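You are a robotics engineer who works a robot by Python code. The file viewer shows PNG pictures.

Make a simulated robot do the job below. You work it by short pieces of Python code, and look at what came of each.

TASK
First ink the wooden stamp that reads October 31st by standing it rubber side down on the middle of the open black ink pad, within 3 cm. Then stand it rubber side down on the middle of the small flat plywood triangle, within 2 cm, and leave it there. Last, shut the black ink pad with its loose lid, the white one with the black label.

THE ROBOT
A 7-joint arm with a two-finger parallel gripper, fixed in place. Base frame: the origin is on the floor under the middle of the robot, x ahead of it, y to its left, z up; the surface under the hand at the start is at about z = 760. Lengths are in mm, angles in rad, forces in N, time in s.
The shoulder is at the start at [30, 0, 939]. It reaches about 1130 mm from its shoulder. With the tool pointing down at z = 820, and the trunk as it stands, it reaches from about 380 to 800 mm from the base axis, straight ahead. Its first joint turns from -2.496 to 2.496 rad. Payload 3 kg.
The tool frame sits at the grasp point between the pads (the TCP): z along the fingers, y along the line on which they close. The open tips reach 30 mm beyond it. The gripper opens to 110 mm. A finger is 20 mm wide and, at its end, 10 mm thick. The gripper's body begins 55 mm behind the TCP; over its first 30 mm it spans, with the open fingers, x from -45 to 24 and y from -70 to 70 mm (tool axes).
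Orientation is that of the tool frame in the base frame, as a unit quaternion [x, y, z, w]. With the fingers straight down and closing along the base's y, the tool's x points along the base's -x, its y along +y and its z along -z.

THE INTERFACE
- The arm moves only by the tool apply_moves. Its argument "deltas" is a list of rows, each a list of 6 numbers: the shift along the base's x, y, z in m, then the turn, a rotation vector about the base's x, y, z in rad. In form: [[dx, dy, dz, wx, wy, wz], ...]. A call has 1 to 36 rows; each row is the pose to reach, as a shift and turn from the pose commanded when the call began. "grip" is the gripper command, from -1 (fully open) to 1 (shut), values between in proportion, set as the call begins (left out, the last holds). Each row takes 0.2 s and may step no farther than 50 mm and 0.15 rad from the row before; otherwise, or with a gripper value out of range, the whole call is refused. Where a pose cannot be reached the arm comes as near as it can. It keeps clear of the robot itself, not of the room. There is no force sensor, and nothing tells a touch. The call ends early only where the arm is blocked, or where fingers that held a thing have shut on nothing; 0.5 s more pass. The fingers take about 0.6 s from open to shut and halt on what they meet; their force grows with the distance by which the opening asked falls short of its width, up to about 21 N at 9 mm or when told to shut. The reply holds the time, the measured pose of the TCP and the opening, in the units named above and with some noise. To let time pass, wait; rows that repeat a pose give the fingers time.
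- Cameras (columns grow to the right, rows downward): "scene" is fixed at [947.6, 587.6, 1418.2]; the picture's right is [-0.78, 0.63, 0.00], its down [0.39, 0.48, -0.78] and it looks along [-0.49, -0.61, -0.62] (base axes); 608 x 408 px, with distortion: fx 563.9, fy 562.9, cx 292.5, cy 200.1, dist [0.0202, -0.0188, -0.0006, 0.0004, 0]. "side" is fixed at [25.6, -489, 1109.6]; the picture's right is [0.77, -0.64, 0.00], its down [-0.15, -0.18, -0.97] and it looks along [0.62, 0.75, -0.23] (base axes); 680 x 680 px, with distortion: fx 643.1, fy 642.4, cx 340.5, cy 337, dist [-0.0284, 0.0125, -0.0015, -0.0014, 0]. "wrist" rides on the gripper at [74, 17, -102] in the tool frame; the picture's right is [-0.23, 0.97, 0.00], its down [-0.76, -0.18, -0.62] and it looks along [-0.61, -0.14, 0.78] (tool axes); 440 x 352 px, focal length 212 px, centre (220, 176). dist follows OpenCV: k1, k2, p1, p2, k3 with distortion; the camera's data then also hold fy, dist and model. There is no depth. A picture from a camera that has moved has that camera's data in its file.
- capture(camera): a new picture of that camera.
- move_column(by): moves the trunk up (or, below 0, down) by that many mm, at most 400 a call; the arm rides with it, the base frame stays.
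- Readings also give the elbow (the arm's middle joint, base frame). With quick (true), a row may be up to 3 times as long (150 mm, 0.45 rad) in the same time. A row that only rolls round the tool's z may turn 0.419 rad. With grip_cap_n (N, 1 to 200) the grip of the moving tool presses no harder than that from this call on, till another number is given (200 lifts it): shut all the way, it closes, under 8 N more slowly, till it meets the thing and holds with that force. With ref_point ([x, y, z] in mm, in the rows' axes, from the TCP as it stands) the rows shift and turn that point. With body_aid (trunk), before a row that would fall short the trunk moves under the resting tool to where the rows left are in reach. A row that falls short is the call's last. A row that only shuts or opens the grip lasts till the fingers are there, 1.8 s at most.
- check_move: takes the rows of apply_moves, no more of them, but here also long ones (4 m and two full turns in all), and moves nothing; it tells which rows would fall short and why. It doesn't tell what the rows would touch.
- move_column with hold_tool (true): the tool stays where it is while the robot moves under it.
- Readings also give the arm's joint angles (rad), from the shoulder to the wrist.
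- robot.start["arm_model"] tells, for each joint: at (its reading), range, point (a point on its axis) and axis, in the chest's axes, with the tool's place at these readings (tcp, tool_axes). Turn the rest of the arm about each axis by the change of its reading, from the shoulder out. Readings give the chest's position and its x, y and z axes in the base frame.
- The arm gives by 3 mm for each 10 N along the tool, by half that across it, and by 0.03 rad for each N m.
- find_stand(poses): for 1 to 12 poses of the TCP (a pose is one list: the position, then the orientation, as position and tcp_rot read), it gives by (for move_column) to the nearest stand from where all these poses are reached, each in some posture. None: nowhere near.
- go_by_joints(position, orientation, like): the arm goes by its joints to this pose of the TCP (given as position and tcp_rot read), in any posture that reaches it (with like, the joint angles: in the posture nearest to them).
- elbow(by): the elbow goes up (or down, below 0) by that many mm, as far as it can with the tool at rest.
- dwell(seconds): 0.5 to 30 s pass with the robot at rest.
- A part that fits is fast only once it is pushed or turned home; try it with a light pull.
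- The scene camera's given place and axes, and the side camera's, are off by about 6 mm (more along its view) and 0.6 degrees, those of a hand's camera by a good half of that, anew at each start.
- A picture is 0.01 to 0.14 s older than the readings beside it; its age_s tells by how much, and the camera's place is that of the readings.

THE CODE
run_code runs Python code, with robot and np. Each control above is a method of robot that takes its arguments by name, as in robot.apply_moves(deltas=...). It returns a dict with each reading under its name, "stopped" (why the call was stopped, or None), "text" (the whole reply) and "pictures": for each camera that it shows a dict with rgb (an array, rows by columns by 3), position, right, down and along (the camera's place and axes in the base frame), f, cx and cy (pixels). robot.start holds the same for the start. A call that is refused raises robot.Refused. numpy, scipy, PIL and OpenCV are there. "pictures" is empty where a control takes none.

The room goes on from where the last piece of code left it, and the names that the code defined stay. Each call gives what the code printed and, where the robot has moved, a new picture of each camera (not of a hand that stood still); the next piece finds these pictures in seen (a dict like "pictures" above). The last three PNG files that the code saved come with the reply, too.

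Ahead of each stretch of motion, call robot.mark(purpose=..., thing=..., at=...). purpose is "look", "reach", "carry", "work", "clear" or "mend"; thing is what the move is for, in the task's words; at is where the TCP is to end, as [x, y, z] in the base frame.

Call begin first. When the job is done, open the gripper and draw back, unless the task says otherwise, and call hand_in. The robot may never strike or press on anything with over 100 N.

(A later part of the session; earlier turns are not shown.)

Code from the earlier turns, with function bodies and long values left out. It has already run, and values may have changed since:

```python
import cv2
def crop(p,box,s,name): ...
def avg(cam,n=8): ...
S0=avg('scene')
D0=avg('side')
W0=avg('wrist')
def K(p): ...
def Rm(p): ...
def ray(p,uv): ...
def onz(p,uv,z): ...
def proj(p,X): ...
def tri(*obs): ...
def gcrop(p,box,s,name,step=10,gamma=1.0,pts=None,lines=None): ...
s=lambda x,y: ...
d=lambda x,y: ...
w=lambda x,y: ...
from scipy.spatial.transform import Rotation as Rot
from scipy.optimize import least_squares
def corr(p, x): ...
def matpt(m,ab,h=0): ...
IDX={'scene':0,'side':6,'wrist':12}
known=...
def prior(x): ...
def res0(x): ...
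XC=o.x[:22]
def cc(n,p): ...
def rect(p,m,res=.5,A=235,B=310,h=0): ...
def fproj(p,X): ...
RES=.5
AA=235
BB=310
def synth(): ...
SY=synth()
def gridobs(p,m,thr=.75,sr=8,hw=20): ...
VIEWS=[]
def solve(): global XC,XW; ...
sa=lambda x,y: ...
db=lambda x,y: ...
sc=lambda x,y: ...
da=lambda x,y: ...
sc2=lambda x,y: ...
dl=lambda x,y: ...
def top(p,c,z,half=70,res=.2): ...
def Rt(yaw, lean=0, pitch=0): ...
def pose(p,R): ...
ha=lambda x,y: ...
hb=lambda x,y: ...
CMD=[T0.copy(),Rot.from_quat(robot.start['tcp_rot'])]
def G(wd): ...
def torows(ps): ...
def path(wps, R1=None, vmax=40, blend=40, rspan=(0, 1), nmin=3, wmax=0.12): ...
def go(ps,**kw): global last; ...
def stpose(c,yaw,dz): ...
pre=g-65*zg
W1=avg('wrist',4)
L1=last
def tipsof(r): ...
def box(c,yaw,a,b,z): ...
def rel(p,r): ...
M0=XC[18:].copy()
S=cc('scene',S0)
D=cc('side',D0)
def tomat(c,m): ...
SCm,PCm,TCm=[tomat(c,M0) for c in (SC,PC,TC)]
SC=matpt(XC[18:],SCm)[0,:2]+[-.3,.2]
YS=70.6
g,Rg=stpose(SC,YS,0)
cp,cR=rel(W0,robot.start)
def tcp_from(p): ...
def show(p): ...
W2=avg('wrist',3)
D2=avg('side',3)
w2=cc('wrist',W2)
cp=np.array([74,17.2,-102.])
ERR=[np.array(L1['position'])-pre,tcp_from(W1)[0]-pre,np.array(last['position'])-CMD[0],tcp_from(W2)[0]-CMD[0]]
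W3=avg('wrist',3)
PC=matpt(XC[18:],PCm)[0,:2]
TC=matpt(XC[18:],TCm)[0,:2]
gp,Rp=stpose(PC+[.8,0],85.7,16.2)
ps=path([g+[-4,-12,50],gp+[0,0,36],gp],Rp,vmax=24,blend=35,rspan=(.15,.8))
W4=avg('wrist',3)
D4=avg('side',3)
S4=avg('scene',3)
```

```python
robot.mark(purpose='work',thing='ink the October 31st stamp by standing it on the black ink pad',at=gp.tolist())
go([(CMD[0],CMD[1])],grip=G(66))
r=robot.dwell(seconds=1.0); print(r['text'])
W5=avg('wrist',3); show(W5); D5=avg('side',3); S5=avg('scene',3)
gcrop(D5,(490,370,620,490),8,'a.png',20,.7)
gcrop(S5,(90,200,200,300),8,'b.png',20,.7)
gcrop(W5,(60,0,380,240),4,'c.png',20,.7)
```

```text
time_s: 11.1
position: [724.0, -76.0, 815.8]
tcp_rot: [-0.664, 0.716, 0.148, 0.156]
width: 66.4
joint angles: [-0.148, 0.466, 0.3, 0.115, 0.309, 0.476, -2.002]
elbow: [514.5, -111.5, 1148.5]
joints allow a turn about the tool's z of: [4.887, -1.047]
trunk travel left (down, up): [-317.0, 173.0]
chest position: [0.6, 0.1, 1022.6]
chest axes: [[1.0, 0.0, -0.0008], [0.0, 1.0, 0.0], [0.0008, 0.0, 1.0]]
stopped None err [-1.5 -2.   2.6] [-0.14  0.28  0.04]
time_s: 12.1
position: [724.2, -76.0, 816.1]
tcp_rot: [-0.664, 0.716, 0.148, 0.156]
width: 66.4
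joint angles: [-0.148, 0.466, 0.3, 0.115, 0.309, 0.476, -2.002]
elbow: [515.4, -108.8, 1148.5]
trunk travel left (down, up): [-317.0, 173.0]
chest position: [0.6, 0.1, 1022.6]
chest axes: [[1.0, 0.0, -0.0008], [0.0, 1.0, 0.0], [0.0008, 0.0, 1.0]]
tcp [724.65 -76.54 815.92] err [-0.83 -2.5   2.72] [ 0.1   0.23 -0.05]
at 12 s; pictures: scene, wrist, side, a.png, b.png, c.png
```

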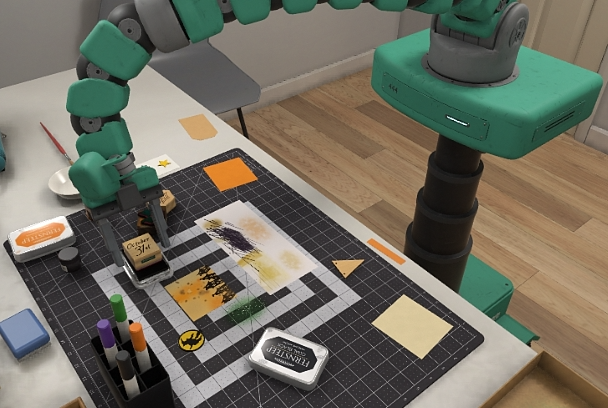

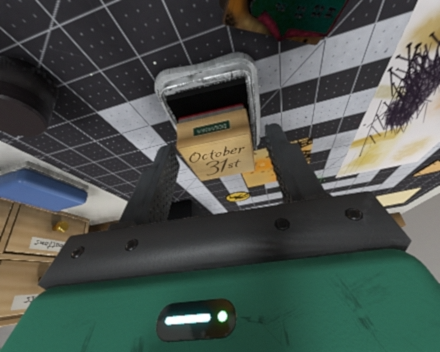

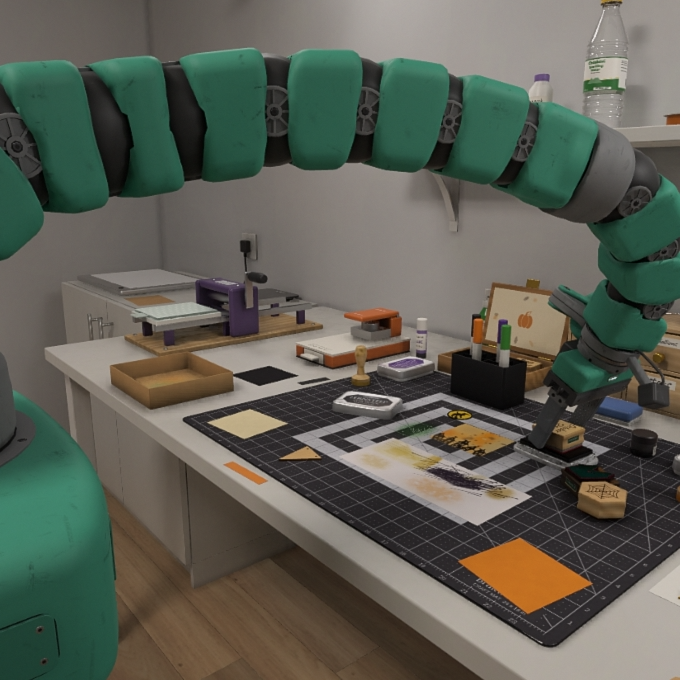

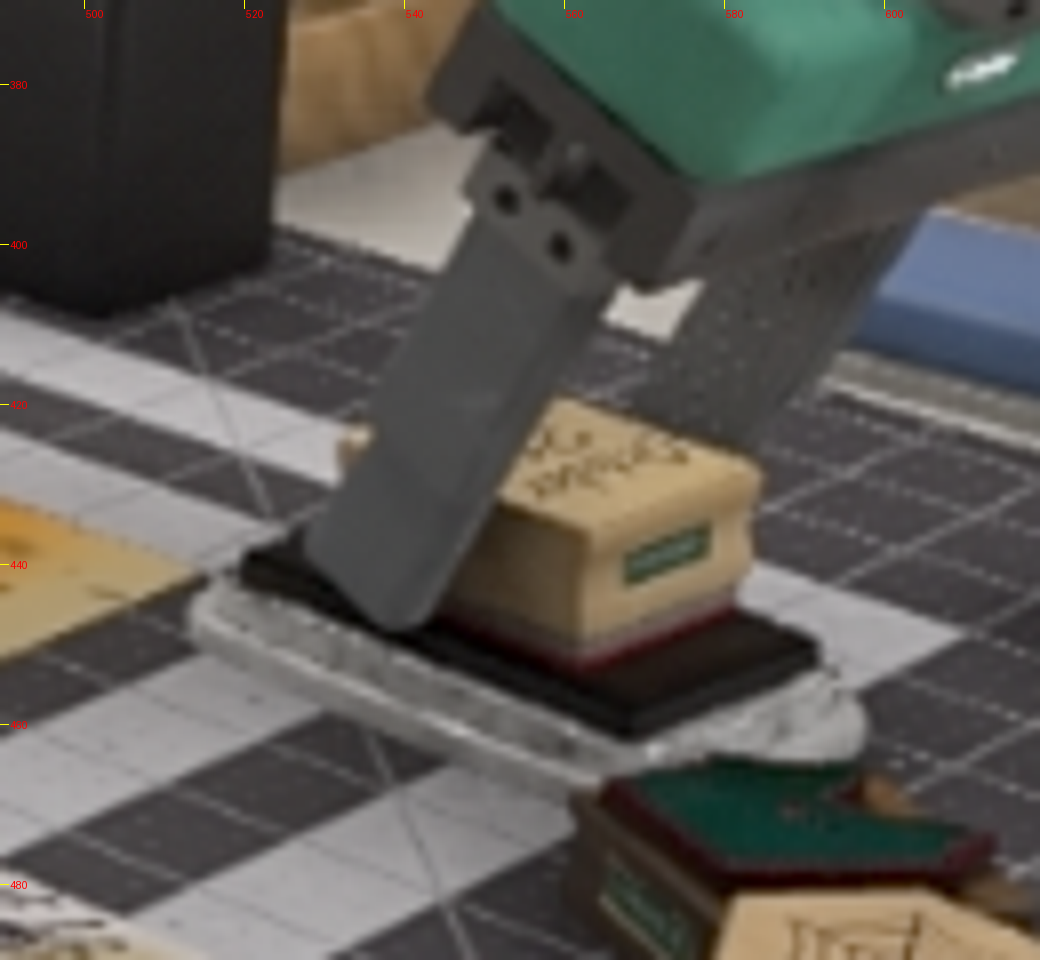

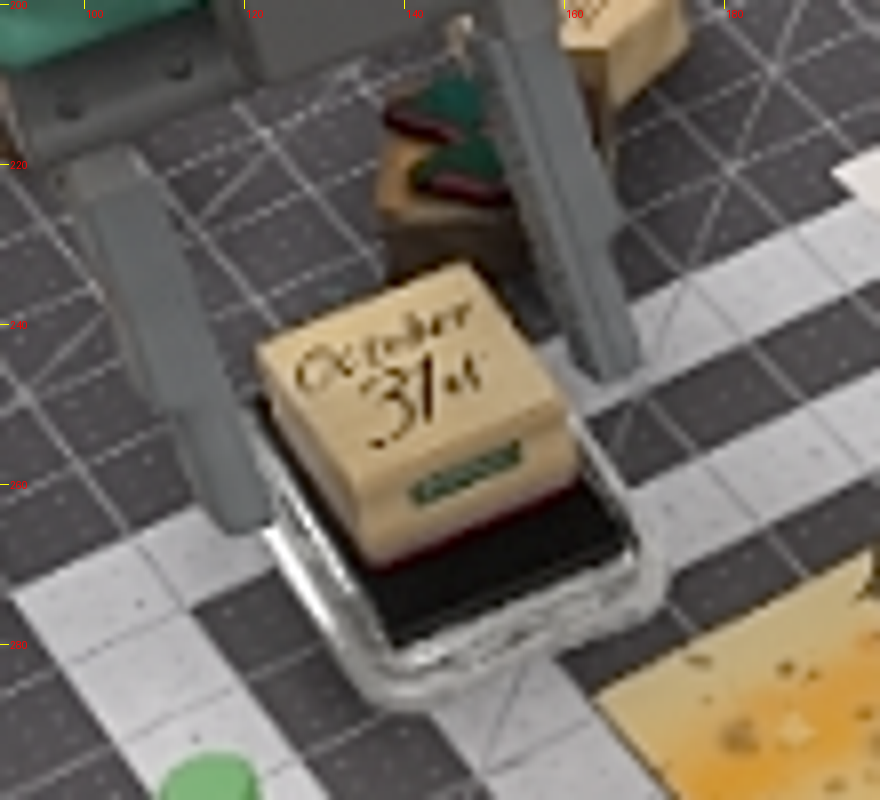

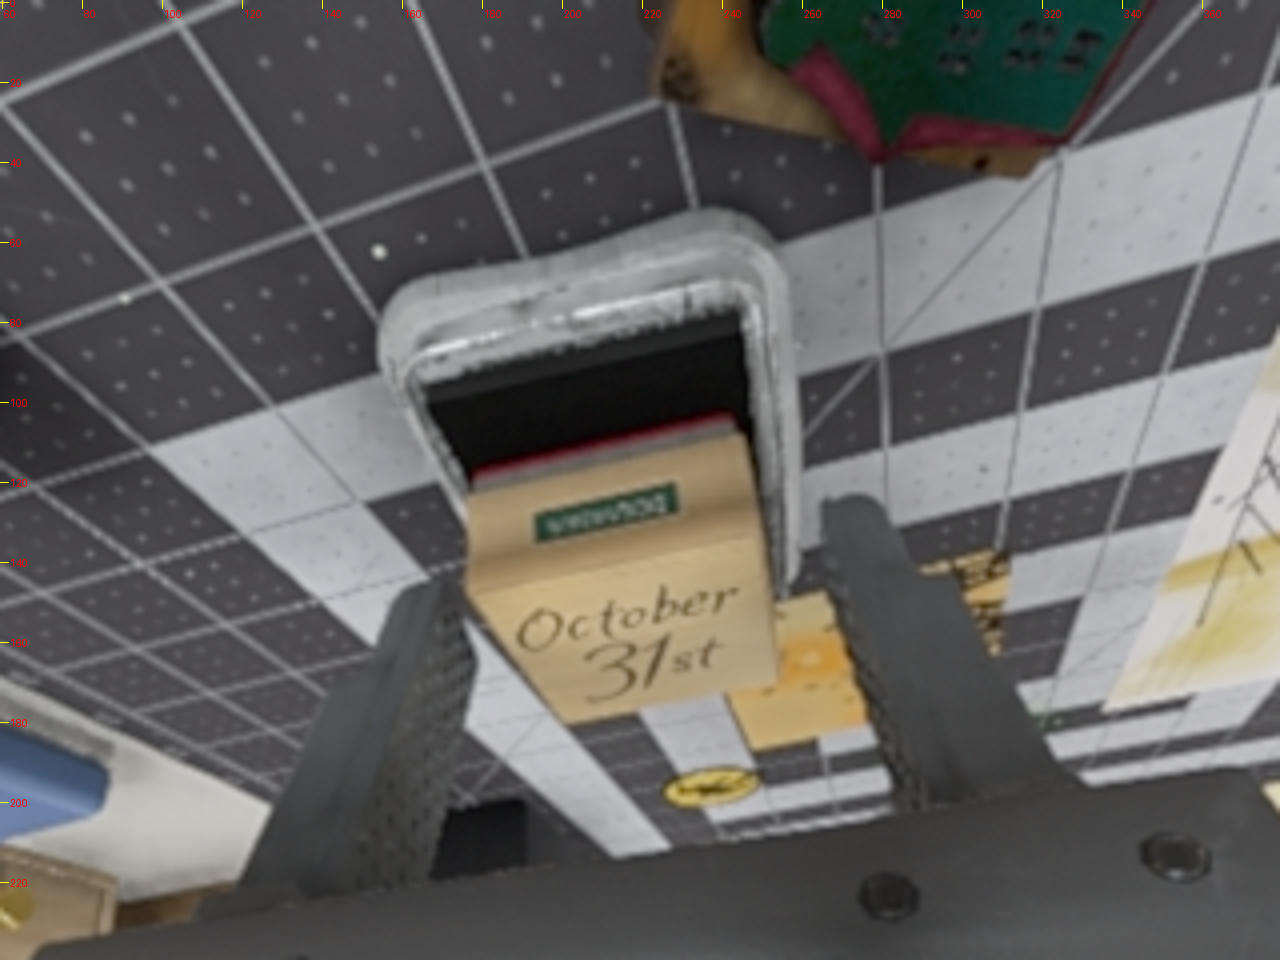

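```python
f1=lambda x,y:(90+x/8-.5,200+y/8-.5)
q=np.array([onz(S,f1(*c),802.4) for c in [(254,348),(464,260),(570,394),(354,488)]]); sc_=q.mean(0); print(q,sc_,PC)
go([(CMD[0],CMD[1])],grip=1.0)
gt=gp+np.r_[TC+[-1.5,.3]-sc_[:2],-13.6]; print(gt)
robot.mark(purpose='carry',thing='October 31st stamp onto the plywood triangle',at=gt.tolist())
ps=path([gp+[0,0,42],gt+[0,0,50],gt],Rp,vmax=36,blend=40); print(len(ps))
t=robot.check_move(deltas=torows(ps))['text']; print(t)
if 'every row' in t and last['width']>40:
    go(ps)
    W6=avg('wrist',3); show(W6); D6=avg('side',3); S6=avg('scene',3)
    gcrop(D6,(250,390,360,490),8,'a.png',20,.7)
    gcrop(S6,(300,200,400,300),8,'b.png',20,.7)
    gcrop(W6,(60,0,380,240),4,'c.png',20,.7)
```

```text
[[746.9493 -92.3973 802.4   ]
 [701.9544 -90.5891 802.4   ]
 [703.9127 -41.8541 802.4   ]
 [749.0465 -43.9    802.4   ]] [725.4657 -67.1851 802.4   ] [725.383  -64.7665]
time_s: 13.2
position: [725.3, -76.7, 817.2]
tcp_rot: [-0.664, 0.716, 0.146, 0.157]
width: 43.7
joint angles: [-0.148, 0.463, 0.3, 0.117, 0.305, 0.473, -2.004]
elbow: [517.2, -108.0, 1148.8]
joints allow a turn about the tool's z of: [4.887, -1.047]
trunk travel left (down, up): [-317.0, 173.0]
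chest position: [0.5, 0.1, 1022.7]
chest axes: [[1.0, 0.0, -0.0007], [0.0, 1.0, 0.0], [0.0007, 0.0, 1.0]]
stopped None err [-0.2 -2.7  4. ] [-0.23  0.05 -0.01]
[469.1202 133.8179 799.6   ]
16
every row is in reach
time_s: 16.7
position: [467.9, 133.5, 802.3]
tcp_rot: [-0.663, 0.716, 0.149, 0.16]
width: 43.7
joint angles: [-0.161, 0.257, 0.302, 0.541, 0.052, 0.068, -1.817]
elbow: [413.9, -55.6, 1233.7]
joints allow a turn about the tool's z of: [5.76, -2.094]
trunk travel left (down, up): [-317.0, 173.0]
chest position: [0.5, 0.2, 1022.7]
chest axes: [[1.0, 0.0, -0.0007], [0.0, 1.0, -0.0001], [0.0007, 0.0001, 1.0]]
stopped None err [-1.2 -0.3  2.7] [ 0.26  0.05 -0.09]
tcp [468.26 133.18 802.1 ] err [-0.86 -0.64  2.5 ] [ 0.23 -0.08 -0.09]
at 17 s; pictures: scene, wrist, side, a.png, b.png, c.png
```

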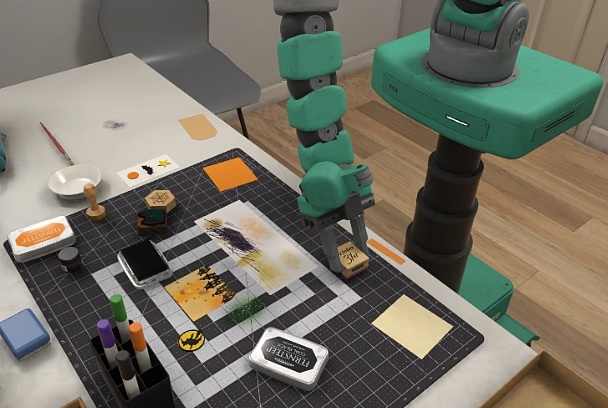

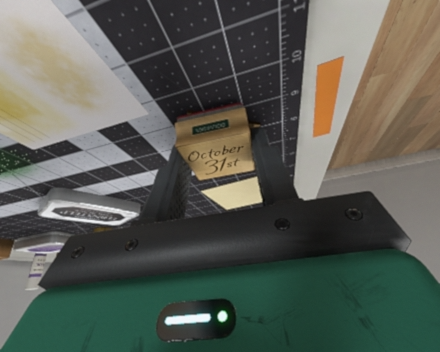

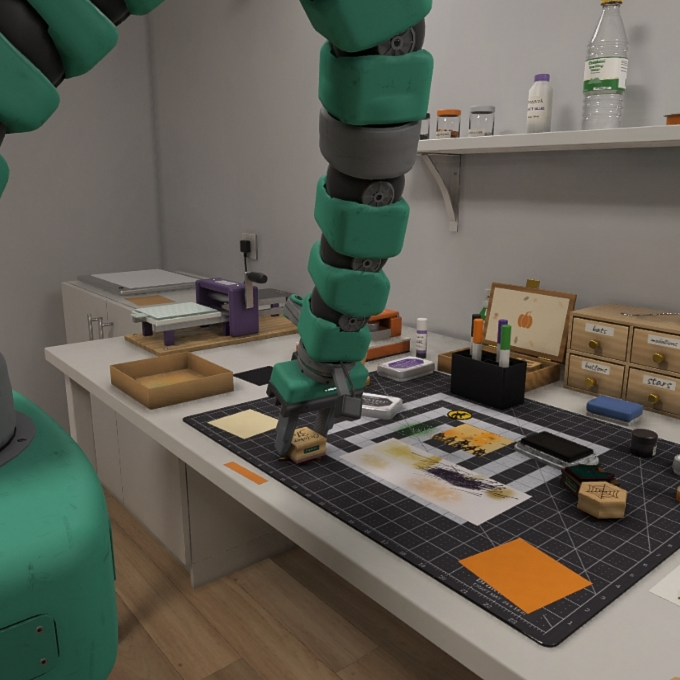

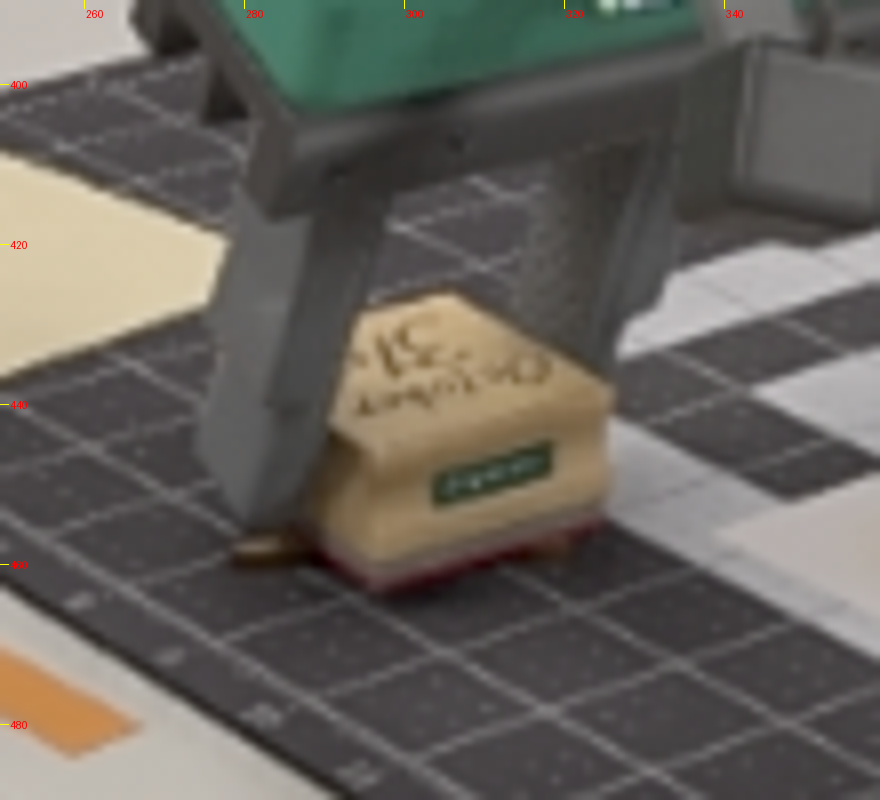

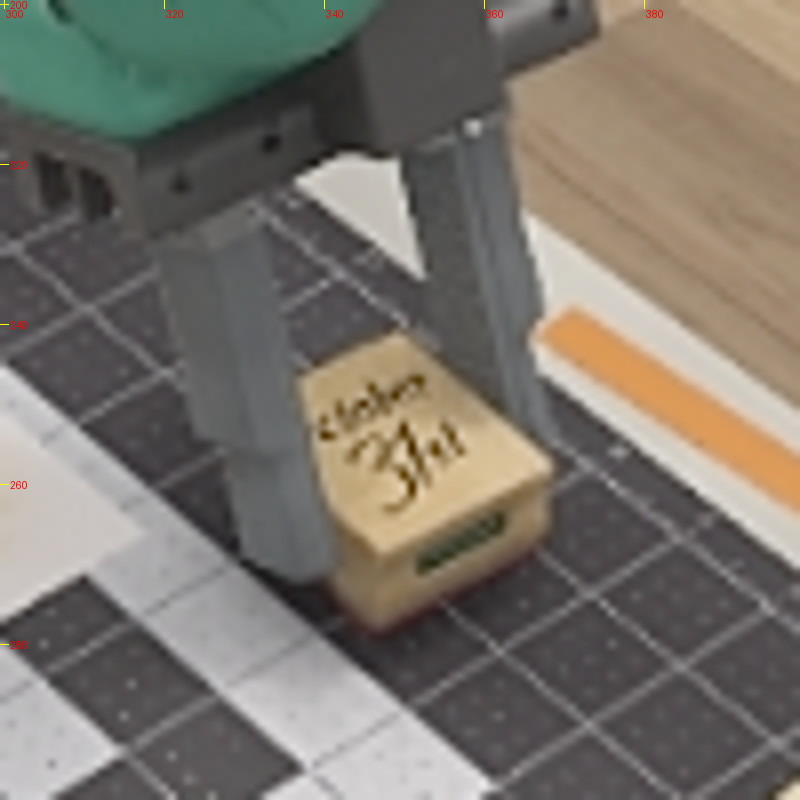

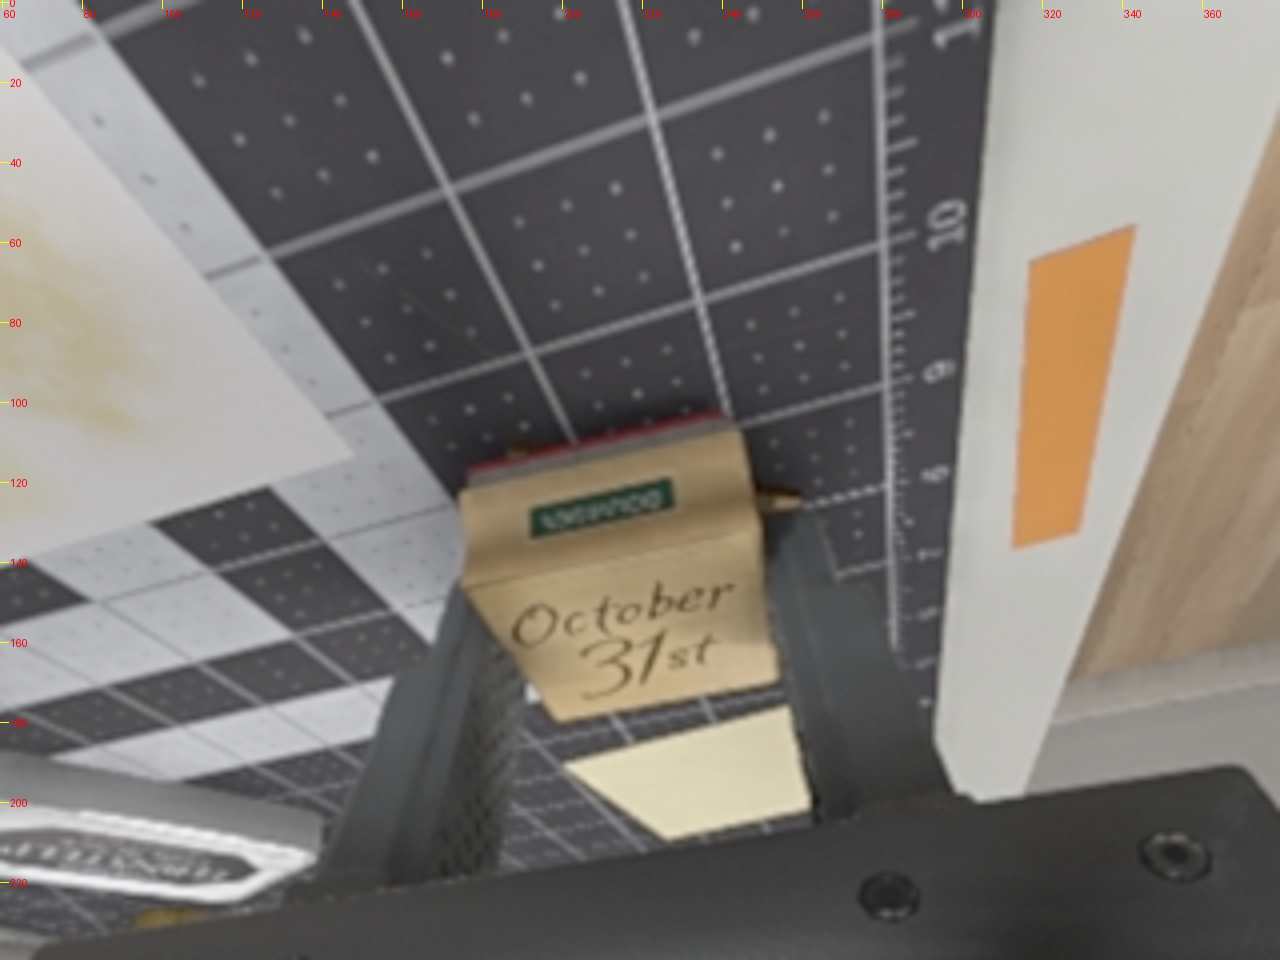

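```python
f2=lambda x,y:(300+x/8-.5,200+y/8-.5); f3=lambda x,y:(250+x/8-.5,390+y/8-.5)
a=tri((S,f2(400,331)),(D,f3(368,452)))[0]; b=tri((S,f2(380,553)),(D,f3(450,292)))[0]; print(a,b,(a+b)/2,TC)
def gridobs2(p,m,sr=6,hw=16,thr=.72):
    Rc=rect(p,m); R=cv2.GaussianBlur(cv2.cvtColor(Rc,cv2.COLOR_RGB2GRAY).astype(np.float32),(0,0),1); Rc=Rc.astype(int); out=[]
    for i in range(-8,9):
        for j in range(-11,12):
            ci=int(round((i*25.4+AA)/RES)); cj=int(round((j*25.4+BB)/RES))
            t=SY[ci-hw:ci+hw+1,cj-hw:cj+hw+1]; win=R[ci-hw-sr:ci+hw+sr+1,cj-hw-sr:cj+hw+sr+1]; wc=Rc[ci-hw:ci+hw+1,cj-hw:cj+hw+1]
            if win.min()<3 or (wc.max(2)-wc.min(2)).max()>35: continue
            c=cv2.matchTemplate(win,t,cv2.TM_CCOEFF_NORMED); y,x=np.unravel_index(c.argmax(),c.shape)
            inner=max(abs(i),abs(j))<=6
            if c[y,x]<(.985 if inner else thr) or min(y,x)==0 or max(y,x)==2*sr: continue
            ky=c[y-1,x]-2*c[y,x]+c[y+1,x]; kx=c[y,x-1]-2*c[y,x]+c[y,x+1]
            dy=y-sr+.5*(c[y-1,x]-c[y+1,x])/ky; dx=x-sr+.5*(c[y,x-1]-c[y,x+1])/kx
            ab=np.array([ci*RES-AA,cj*RES-BB]); X=matpt(m,ab+RES*np.array([dy,dx]))
            if np.linalg.norm(X-p['position'])>330: continue
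            out.append(np.r_[ab,fproj(p,X)[0]])
    return np.array(out)
def pnp(p):
    c=cc('wrist',p)
    for it in range(2):
        gg=gridobs2(c,XC[18:],sr=9 if it==0 else 5)
        o=least_squares(lambda e:np.r_[((fproj(corr(c,e),matpt(XC[18:],gg[:,:2]))-gg[:,2:])/.3).ravel(),e/[2,2,2,.01,.01,.01]],np.zeros(6),x_scale='jac',loss='cauchy'); c=corr(c,o.x)
    e=fproj(c,matpt(XC[18:],gg[:,:2]))-gg[:,2:]; k=np.linalg.norm(e,axis=1)<.7
    print('pnp',len(gg),k.sum(),e[k].std(0).round(2),(c['position']-cc('wrist',p)['position']).round(1)); return c,gg[k]
VIEWS=VIEWS[:3]
for p in (W1,W2,W5,W6):
    c,gg=pnp(p); VIEWS.append(('wrist',p,gg))
tW0,RW0=tcp_from(W0)
known=[k for k in known if k[0]!='wrist']; known=[(n,p,X+[-1,0,.7],uv,1.5) for n,p,X,uv,sg in known]
known+=[('wrist',W0,tW0+dd,uv,1.) for dd,uv in [([-10,-55,-30],(142.6,149.8)),([10,-55,-30],(153,171)),([-10,55,-30],(297,118.6)),([10,55,-30],(297,143)),([-10,-35,-30],(168.6,144.8)),([-10,35,-30],(266.8,124.6))]]
def solve():
    global XC,XW
    nw=[i for i,v in enumerate(VIEWS) if v[0]=='wrist']
    def res(x):
        r=[prior(x)]
        for i,(n,p,g) in enumerate(VIEWS):
            c=corr(p,x[IDX[n]:IDX[n]+6])
            if n=='wrist':
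                e=x[22+6*nw.index(i):28+6*nw.index(i)]; c=corr(c,e); r.append(e/[.8,.8,.8,.002,.002,.002])
            r.append(((fproj(c,matpt(x[18:22],g[:,:2]))-g[:,2:])/.4).ravel())
        for n,p,X,uv,sg in known: r.append((fproj(corr(p,x[IDX[n]:IDX[n]+6]),X)[0]-uv)/sg)
        return np.concatenate(r)
    o=least_squares(res,np.r_[XC,np.zeros(6*len(nw))],x_scale='jac',loss='soft_l1',f_scale=2); XC=o.x[:22]; XW=o.x[22:].reshape(-1,6)
    sd=np.sqrt(np.diag(np.linalg.inv(o.jac.T@o.jac)))
    print(XC[:18].reshape(3,6),XC[18:],'sd',sd[18:22]); print(XW); print(o.fun[-2*len(known):].round(1))
solve(); S=cc('scene',S0); D=cc('side',D0)
lab=np.array([onz(S,sc(*q),XC[20]+13.8) for q in [(925,500),(878,605),(715,660),(302,490),(250,362),(305,268),(465,220),(868,372)]]); LC=lab.mean(0); print(LC)
def rbox(c,yaw,a,b,r,z):
    u=np.array([np.cos(np.radians(yaw)),np.sin(np.radians(yaw))]); v=np.array([-u[1],u[0]]); o=[]
    for k,(i,j) in enumerate([(1,1),(-1,1),(-1,-1),(1,-1)]):
        for t in np.linspace(k*np.pi/2,(k+1)*np.pi/2,7): o.append(np.r_[np.array(c)[:2]+u*((a/2-r)*i+r*np.cos(t))+v*((b/2-r)*j+r*np.sin(t)),z])
    return np.array(o+o[:1])
YL=116.4+np.degrees(XC[21]-M0[3])
gcrop(S0,(240,318,340,398),12,'a.png',10,.7,lines=[fproj(S,rbox(LC,YL,97,68,9,XC[20])),fproj(S,rbox(LC,YL,97,68,9,XC[20]+13.8))])
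gcrop(D0,(325,380,415,430),14,'b.png',10,.7,lines=[fproj(D,rbox(LC,YL,97,68,9,XC[20])),fproj(D,rbox(LC,YL,97,68,9,XC[20]+13.8))])
gcrop(S0,(0,205,90,275),12,'c.png',10,1.3)
```

```text
[445.7997 118.7976 789.4585] [493.3978 163.3721 790.3425] [469.5988 141.0849 789.9005] [470.6002 140.3731]
pnp 25 25 [0.11 0.17] [ 0.9 -0.7 -1.2]
pnp 20 20 [0.09 0.15] [ 0.9  0.4 -2.8]
pnp 33 33 [0.2  0.11] [ 2.   1.8 -1.4]
pnp 25 24 [0.22 0.1 ] [ 1.9  0.2 -0.3]
[[ 2.8842  0.5986 -2.6733  0.0032  0.0018  0.01  ]
 [-5.6491  1.9808 -1.1657  0.0056  0.0076  0.0045]
 [-0.0727 -1.3424 -4.8076  0.001  -0.006   0.0058]] [649.8354  50.9334 761.6779   0.0003] sd [0.4806 0.5721 0.5432 0.0015]
[[ 0.7953  0.6471 -1.562   0.0018 -0.0002  0.0009]
 [-0.3161 -0.3492 -1.2677  0.0001  0.0011 -0.0009]
 [ 0.2832 -1.7281  0.0294 -0.002  -0.0008  0.0014]
 [-0.1012  0.3035  0.8751 -0.     -0.0003  0.0001]
 [-0.371   0.5978 -0.4349  0.0003 -0.001  -0.0002]]
[ 0.5 -0.1  0.6 -0.1 -0.3 -0.6 -0.1 -0.4 -0.1 -0.5 -0.7 -0.4 -0.4 -0.3  1.1 -0.2  1.7 -0.4 -1.1 -0.1 -1.1  1.   0.6 -0.4 -0.9  0. ]
[655.0526 222.032  775.4779]
at 17 s; pictures: a.png, b.png, c.png
```

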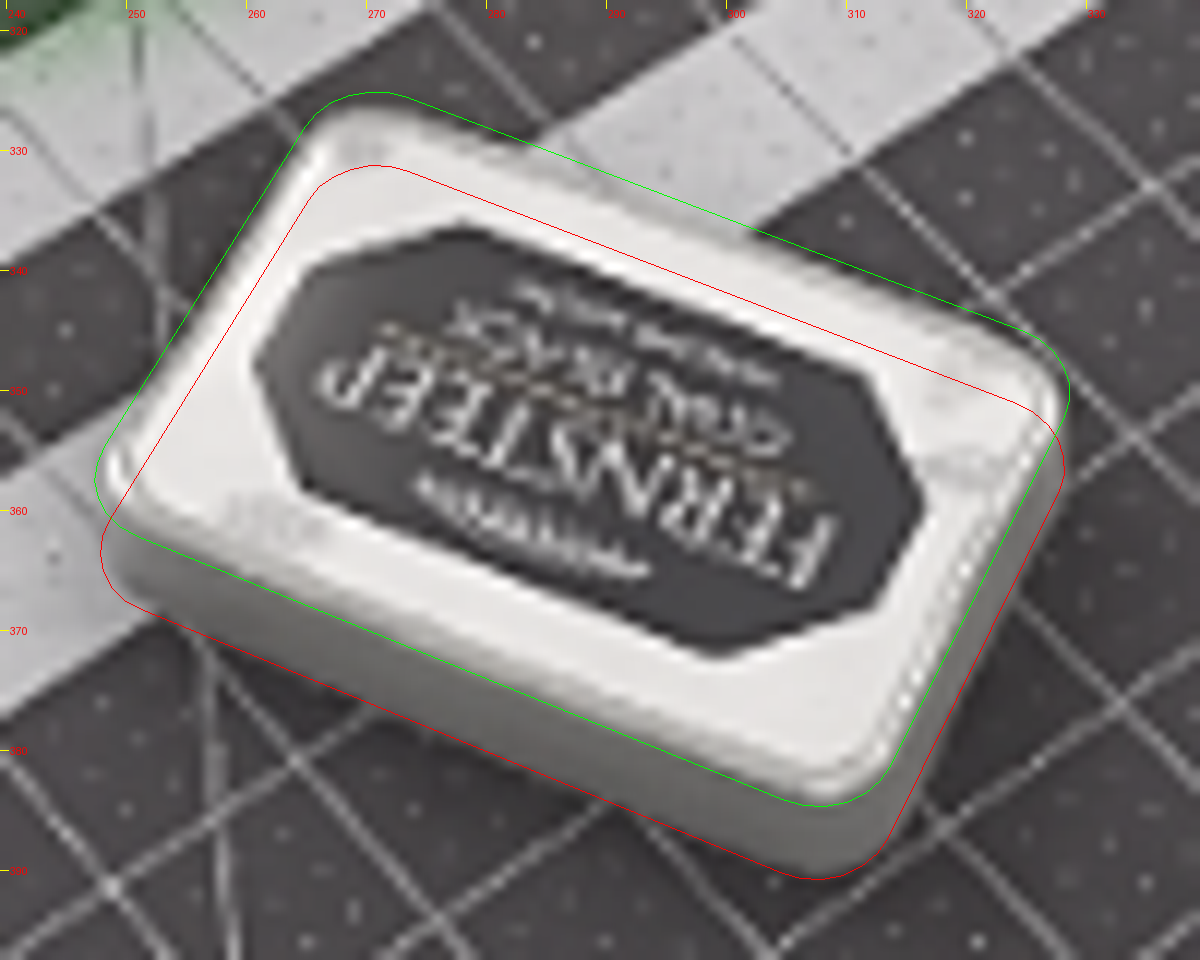

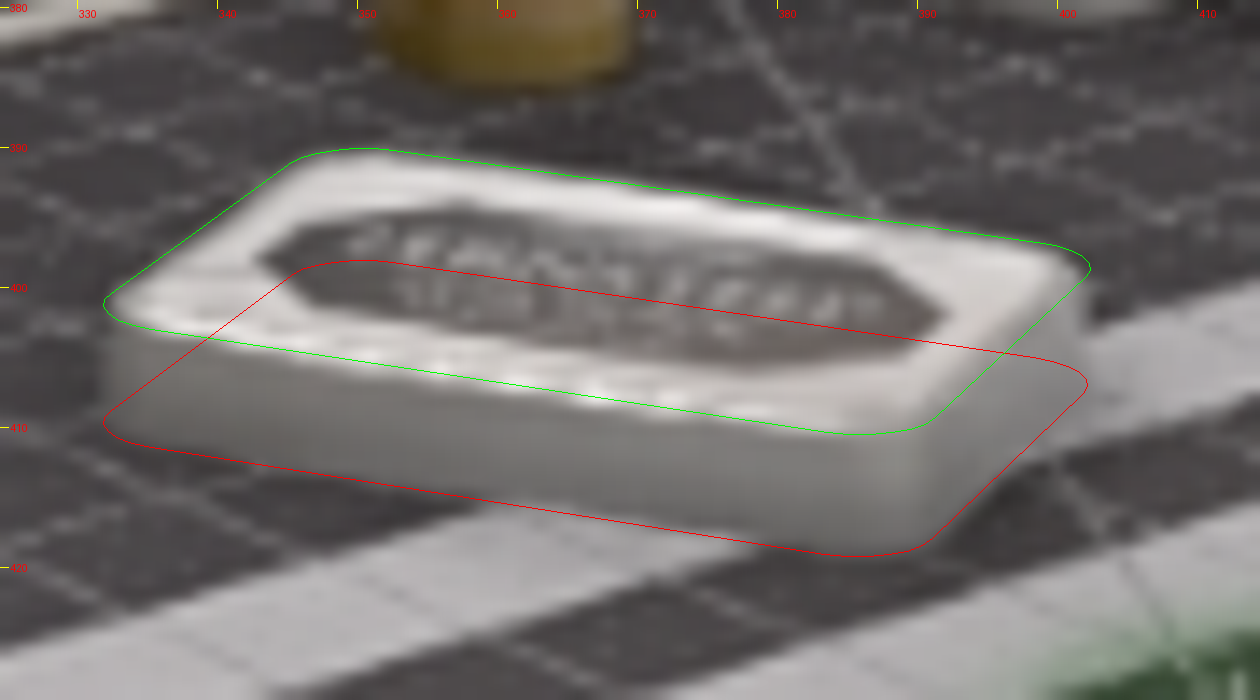

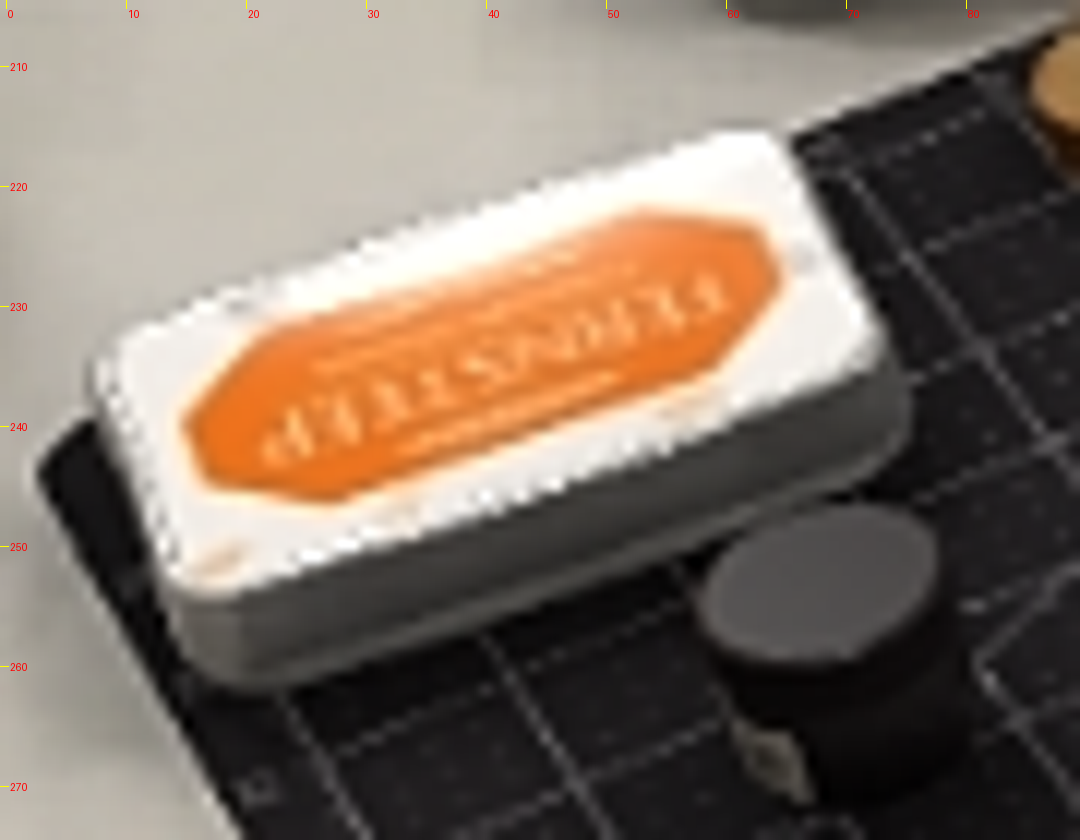

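```python
OFF=np.array([-1.1,-.4,2.4])
gl=np.r_[LC[:2],XC[20]+32.5]-OFF; Rl=Rt(YL)
robot.mark(purpose='clear',thing='October 31st stamp',at=(gt+[0,0,55]).tolist())
go([(CMD[0],CMD[1])],grip=G(92))
robot.mark(purpose='reach',thing='white lid with the black label',at=gl.tolist())
ps=path([gt+[0,0,68],gl+[0,0,78],gl+[0,0,36]],Rl,vmax=34,blend=36,rspan=(.12,.9)); print(len(ps))
t=robot.check_move(deltas=torows(ps))['text']; print(t)
if 'every row' in t:
    go(ps)
    W7=avg('wrist',4); show(W7); D7=avg('side',3); S7=avg('scene',3)
    w7,gg=pnp(W7)
    gcrop(W7,(0,0,440,260),3,'c.png',20,.7,lines=[fproj(w7,rbox(LC,YL,97,68,9,XC[20])),fproj(w7,lab[[0,1,2,3,4,5,6,7,0]])])
    gcrop(D7,(250,390,360,490),8,'a.png',20,.7)
```

```text
time_s: 17.7
position: [467.7, 133.6, 801.9]
tcp_rot: [-0.663, 0.716, 0.149, 0.16]
width: 91.9
joint angles: [-0.161, 0.258, 0.304, 0.541, 0.052, 0.066, -1.817]
elbow: [413.9, -55.6, 1233.7]
joints allow a turn about the tool's z of: [5.76, -2.094]
trunk travel left (down, up): [-317.0, 173.0]
chest position: [0.4, 0.1, 1022.6]
chest axes: [[1.0, 0.0, -0.0006], [0.0, 1.0, 0.0], [0.0006, 0.0, 1.0]]
stopped None err [-1.4 -0.2  2.3] [ 0.26  0.05 -0.09]
13
every row is in reach
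time_s: 20.6
position: [654.5, 219.3, 829.7]
tcp_rot: [0.851, -0.525, -0.002, 0.0]
width: 91.9
joint angles: [-0.335, 0.374, -0.002, 0.255, 0.007, 0.333, -1.7]
elbow: [482.0, 156.1, 1224.1]
joints allow a turn about the tool's z of: [4.712, -1.222]
trunk travel left (down, up): [-317.0, 173.0]
chest position: [0.5, 0.2, 1022.6]
chest axes: [[1.0, 0.0, -0.0007], [0.0, 1.0, -0.0001], [0.0007, 0.0001, 1.0]]
stopped None err [-1.7 -3.1  1.9] [0.12 0.2  0.01]
tcp [653.77 221.15 829.23] err [-2.38 -1.28  1.46] [0.28 0.23 0.  ]
pnp 54 54 [0.14 0.08] [1.8 0.1 1.3]
at 21 s; pictures: scene, wrist, side, c.png, a.png
```

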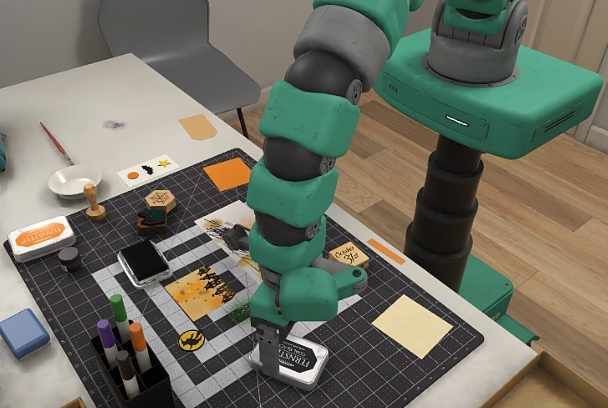

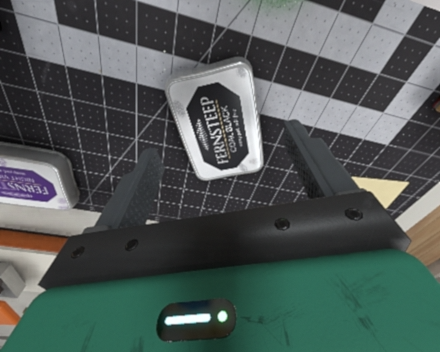

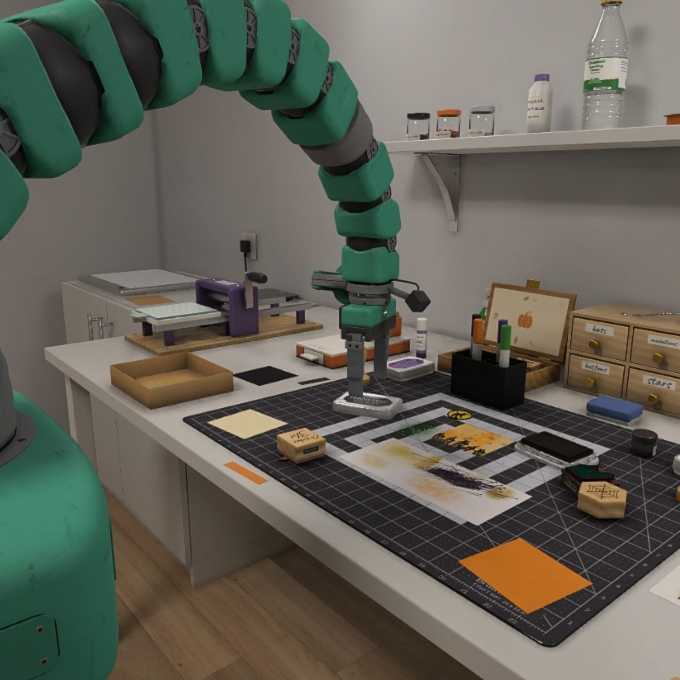

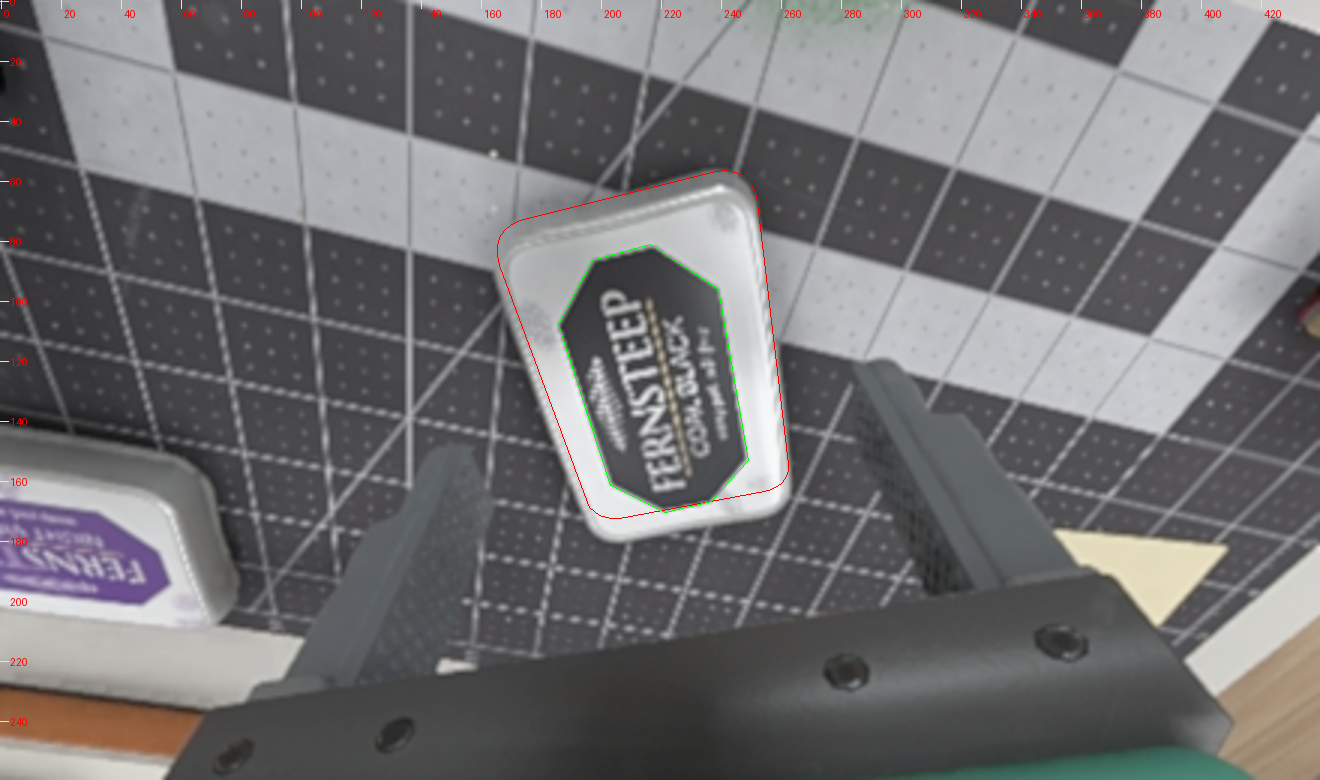

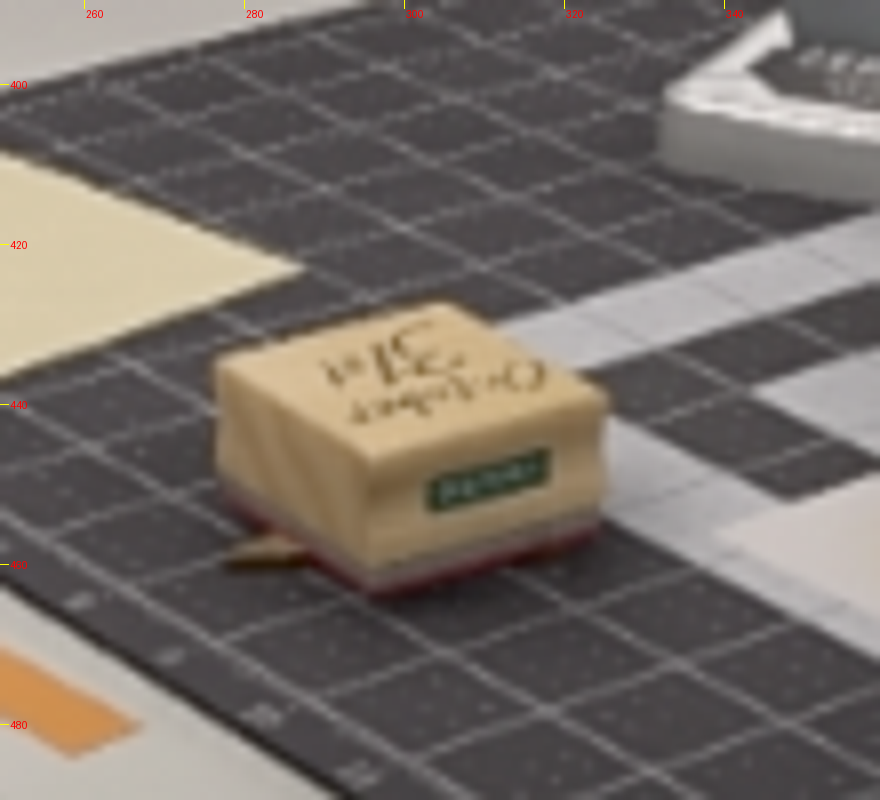

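```python
def true_tcp(c):
    x=XC[12:18]; R=Rot.from_rotvec(x[3:]).inv().as_matrix()@Rm(c); q=dict(c); q['right'],q['down'],q['along']=R; q['position']=c['position']-R.T@x[:3]
    t,R=tcp_from(q); print('pnp tcp',t.round(2),'err',(t-CMD[0]).round(2),np.degrees((R*CMD[1].inv()).as_rotvec()).round(2)); return t,R
t7,R7=true_tcp(w7)
OFF=np.array([-1.1,-1.2,2.5])
gl=np.r_[LC[:2],XC[20]+32.7]-OFF
Rl=Rot.from_rotvec(np.radians([-.15,-.15,0]))*Rt(YL)
robot.mark(purpose='reach',thing='white lid with the black label',at=gl.tolist())
go(path([gl],Rl,vmax=14))
W8=avg('wrist',4); w8,gg=pnp(W8); t8,R8=true_tcp(w8); print(LC)
```

```text
pnp tcp [655.51 221.17 830.48] err [-0.64 -1.26  2.71] [0.24 0.23 0.03]
time_s: 21.8
position: [654.8, 220.9, 796.0]
tcp_rot: [0.851, -0.525, 0.002, 0.0]
width: 91.9
joint angles: [-0.333, 0.394, -0.009, 0.253, 0.003, 0.314, -1.689]
elbow: [489.1, 161.3, 1199.6]
joints allow a turn about the tool's z of: [4.712, -1.222]
trunk travel left (down, up): [-317.0, 173.0]
chest position: [0.6, 0.1, 1022.6]
chest axes: [[1.0, 0.0, -0.0007], [0.0, 1.0, 0.0], [0.0007, 0.0, 1.0]]
stopped None err [-1.4 -2.3  4.1] [ 0.03 -0.05  0.01]
pnp 31 31 [0.14 0.08] [0.2 1.2 1. ]
pnp tcp [656.27 223.41 795.16] err [0.11 0.17 3.28] [ 0.06 -0.04 -0.01]
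[655.0526 222.032  775.4779]
at 22 s; pictures: scene, wrist, side
```

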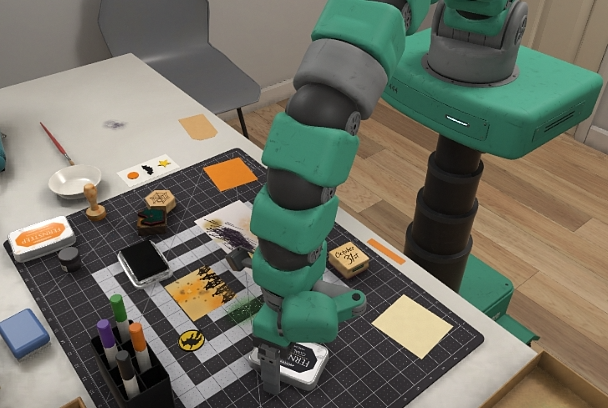

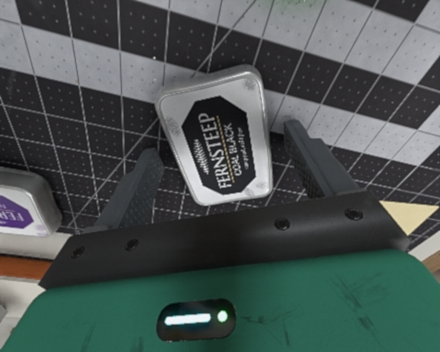

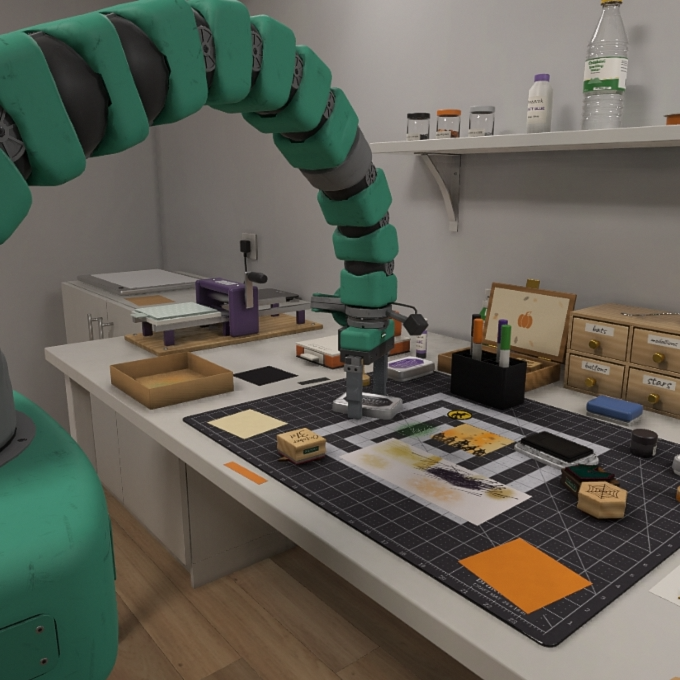

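```python
go([(CMD[0],CMD[1])],grip=1.0)
W9=avg('wrist',4); w9,gg=pnp(W9); t9,R9=true_tcp(w9)
PC=matpt(XC[18:],PCm)[0,:2]; YP=85.65
hp=np.r_[PC,XC[20]+33.5+16.3+16]-OFF+[0,0,0]; Rh=Rt(YP)
robot.mark(purpose='carry',thing='white lid onto the black ink pad',at=(hp-[0,0,28]).tolist())
ps=path([gl+[0,0,52],hp+[0,0,22],hp],Rh,vmax=34,blend=35,rspan=(.1,.9)); print(len(ps))
t=robot.check_move(deltas=torows(ps))['text']; print(t)
if 'every row' in t and last['width']>60:
    go(ps)
    W10=avg('wrist',6); D10=avg('side',4); S10=avg('scene',4); w10,gg=pnp(W10); t10,R10=true_tcp(w10)
    gcrop(W9,(120,20,320,220),5,'a.png',20,.9)
    gcrop(W10,(120,20,320,220),5,'b.png',20,.9)
    gcrop(D10,(490,370,620,490),8,'c.png',20,.7)
```

```text
time_s: 23.0
position: [654.3, 221.3, 796.5]
tcp_rot: [0.851, -0.525, 0.002, 0.0]
width: 65.7
joint angles: [-0.333, 0.394, -0.009, 0.253, 0.003, 0.314, -1.689]
elbow: [489.1, 161.3, 1199.6]
joints allow a turn about the tool's z of: [4.712, -1.222]
trunk travel left (down, up): [-317.0, 173.0]
chest position: [0.5, 0.2, 1022.6]
chest axes: [[1.0, 0.0, -0.0007], [0.0, 1.0, -0.0001], [0.0007, 0.0001, 1.0]]
stopped None err [-1.9 -1.9  4.6] [ 0.03 -0.05  0.01]
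pnp 35 35 [0.14 0.07] [0.2 0.3 0.5]
pnp tcp [655.83 223.04 795.06] err [-0.33 -0.19  3.18] [ 0.12 -0.02 -0.02]
15
every row is in reach
time_s: 26.4
position: [724.1, -64.1, 826.0]
tcp_rot: [-0.68, 0.733, 0.0, -0.001]
width: 65.7
joint angles: [-0.086, 0.414, 0.133, 0.185, -0.093, 0.382, -1.627]
elbow: [527.0, -38.4, 1197.0]
joints allow a turn about the tool's z of: [4.712, -1.396]
trunk travel left (down, up): [-317.0, 173.0]
chest position: [0.6, 0.1, 1022.6]
chest axes: [[1.0, 0.0, -0.0008], [0.0, 1.0, 0.0], [0.0008, 0.0, 1.0]]
stopped None err [-1.6  0.1  1. ] [-0.08  0.08  0.05]
pnp 27 27 [0.14 0.11] [0.5 0.6 0. ]
pnp tcp [725.24 -63.65 826.26] err [-0.48  0.5   1.28] [ 0.08 -0.07  0.13]
at 26 s; pictures: scene, wrist, side, a.png, b.png, c.png
```

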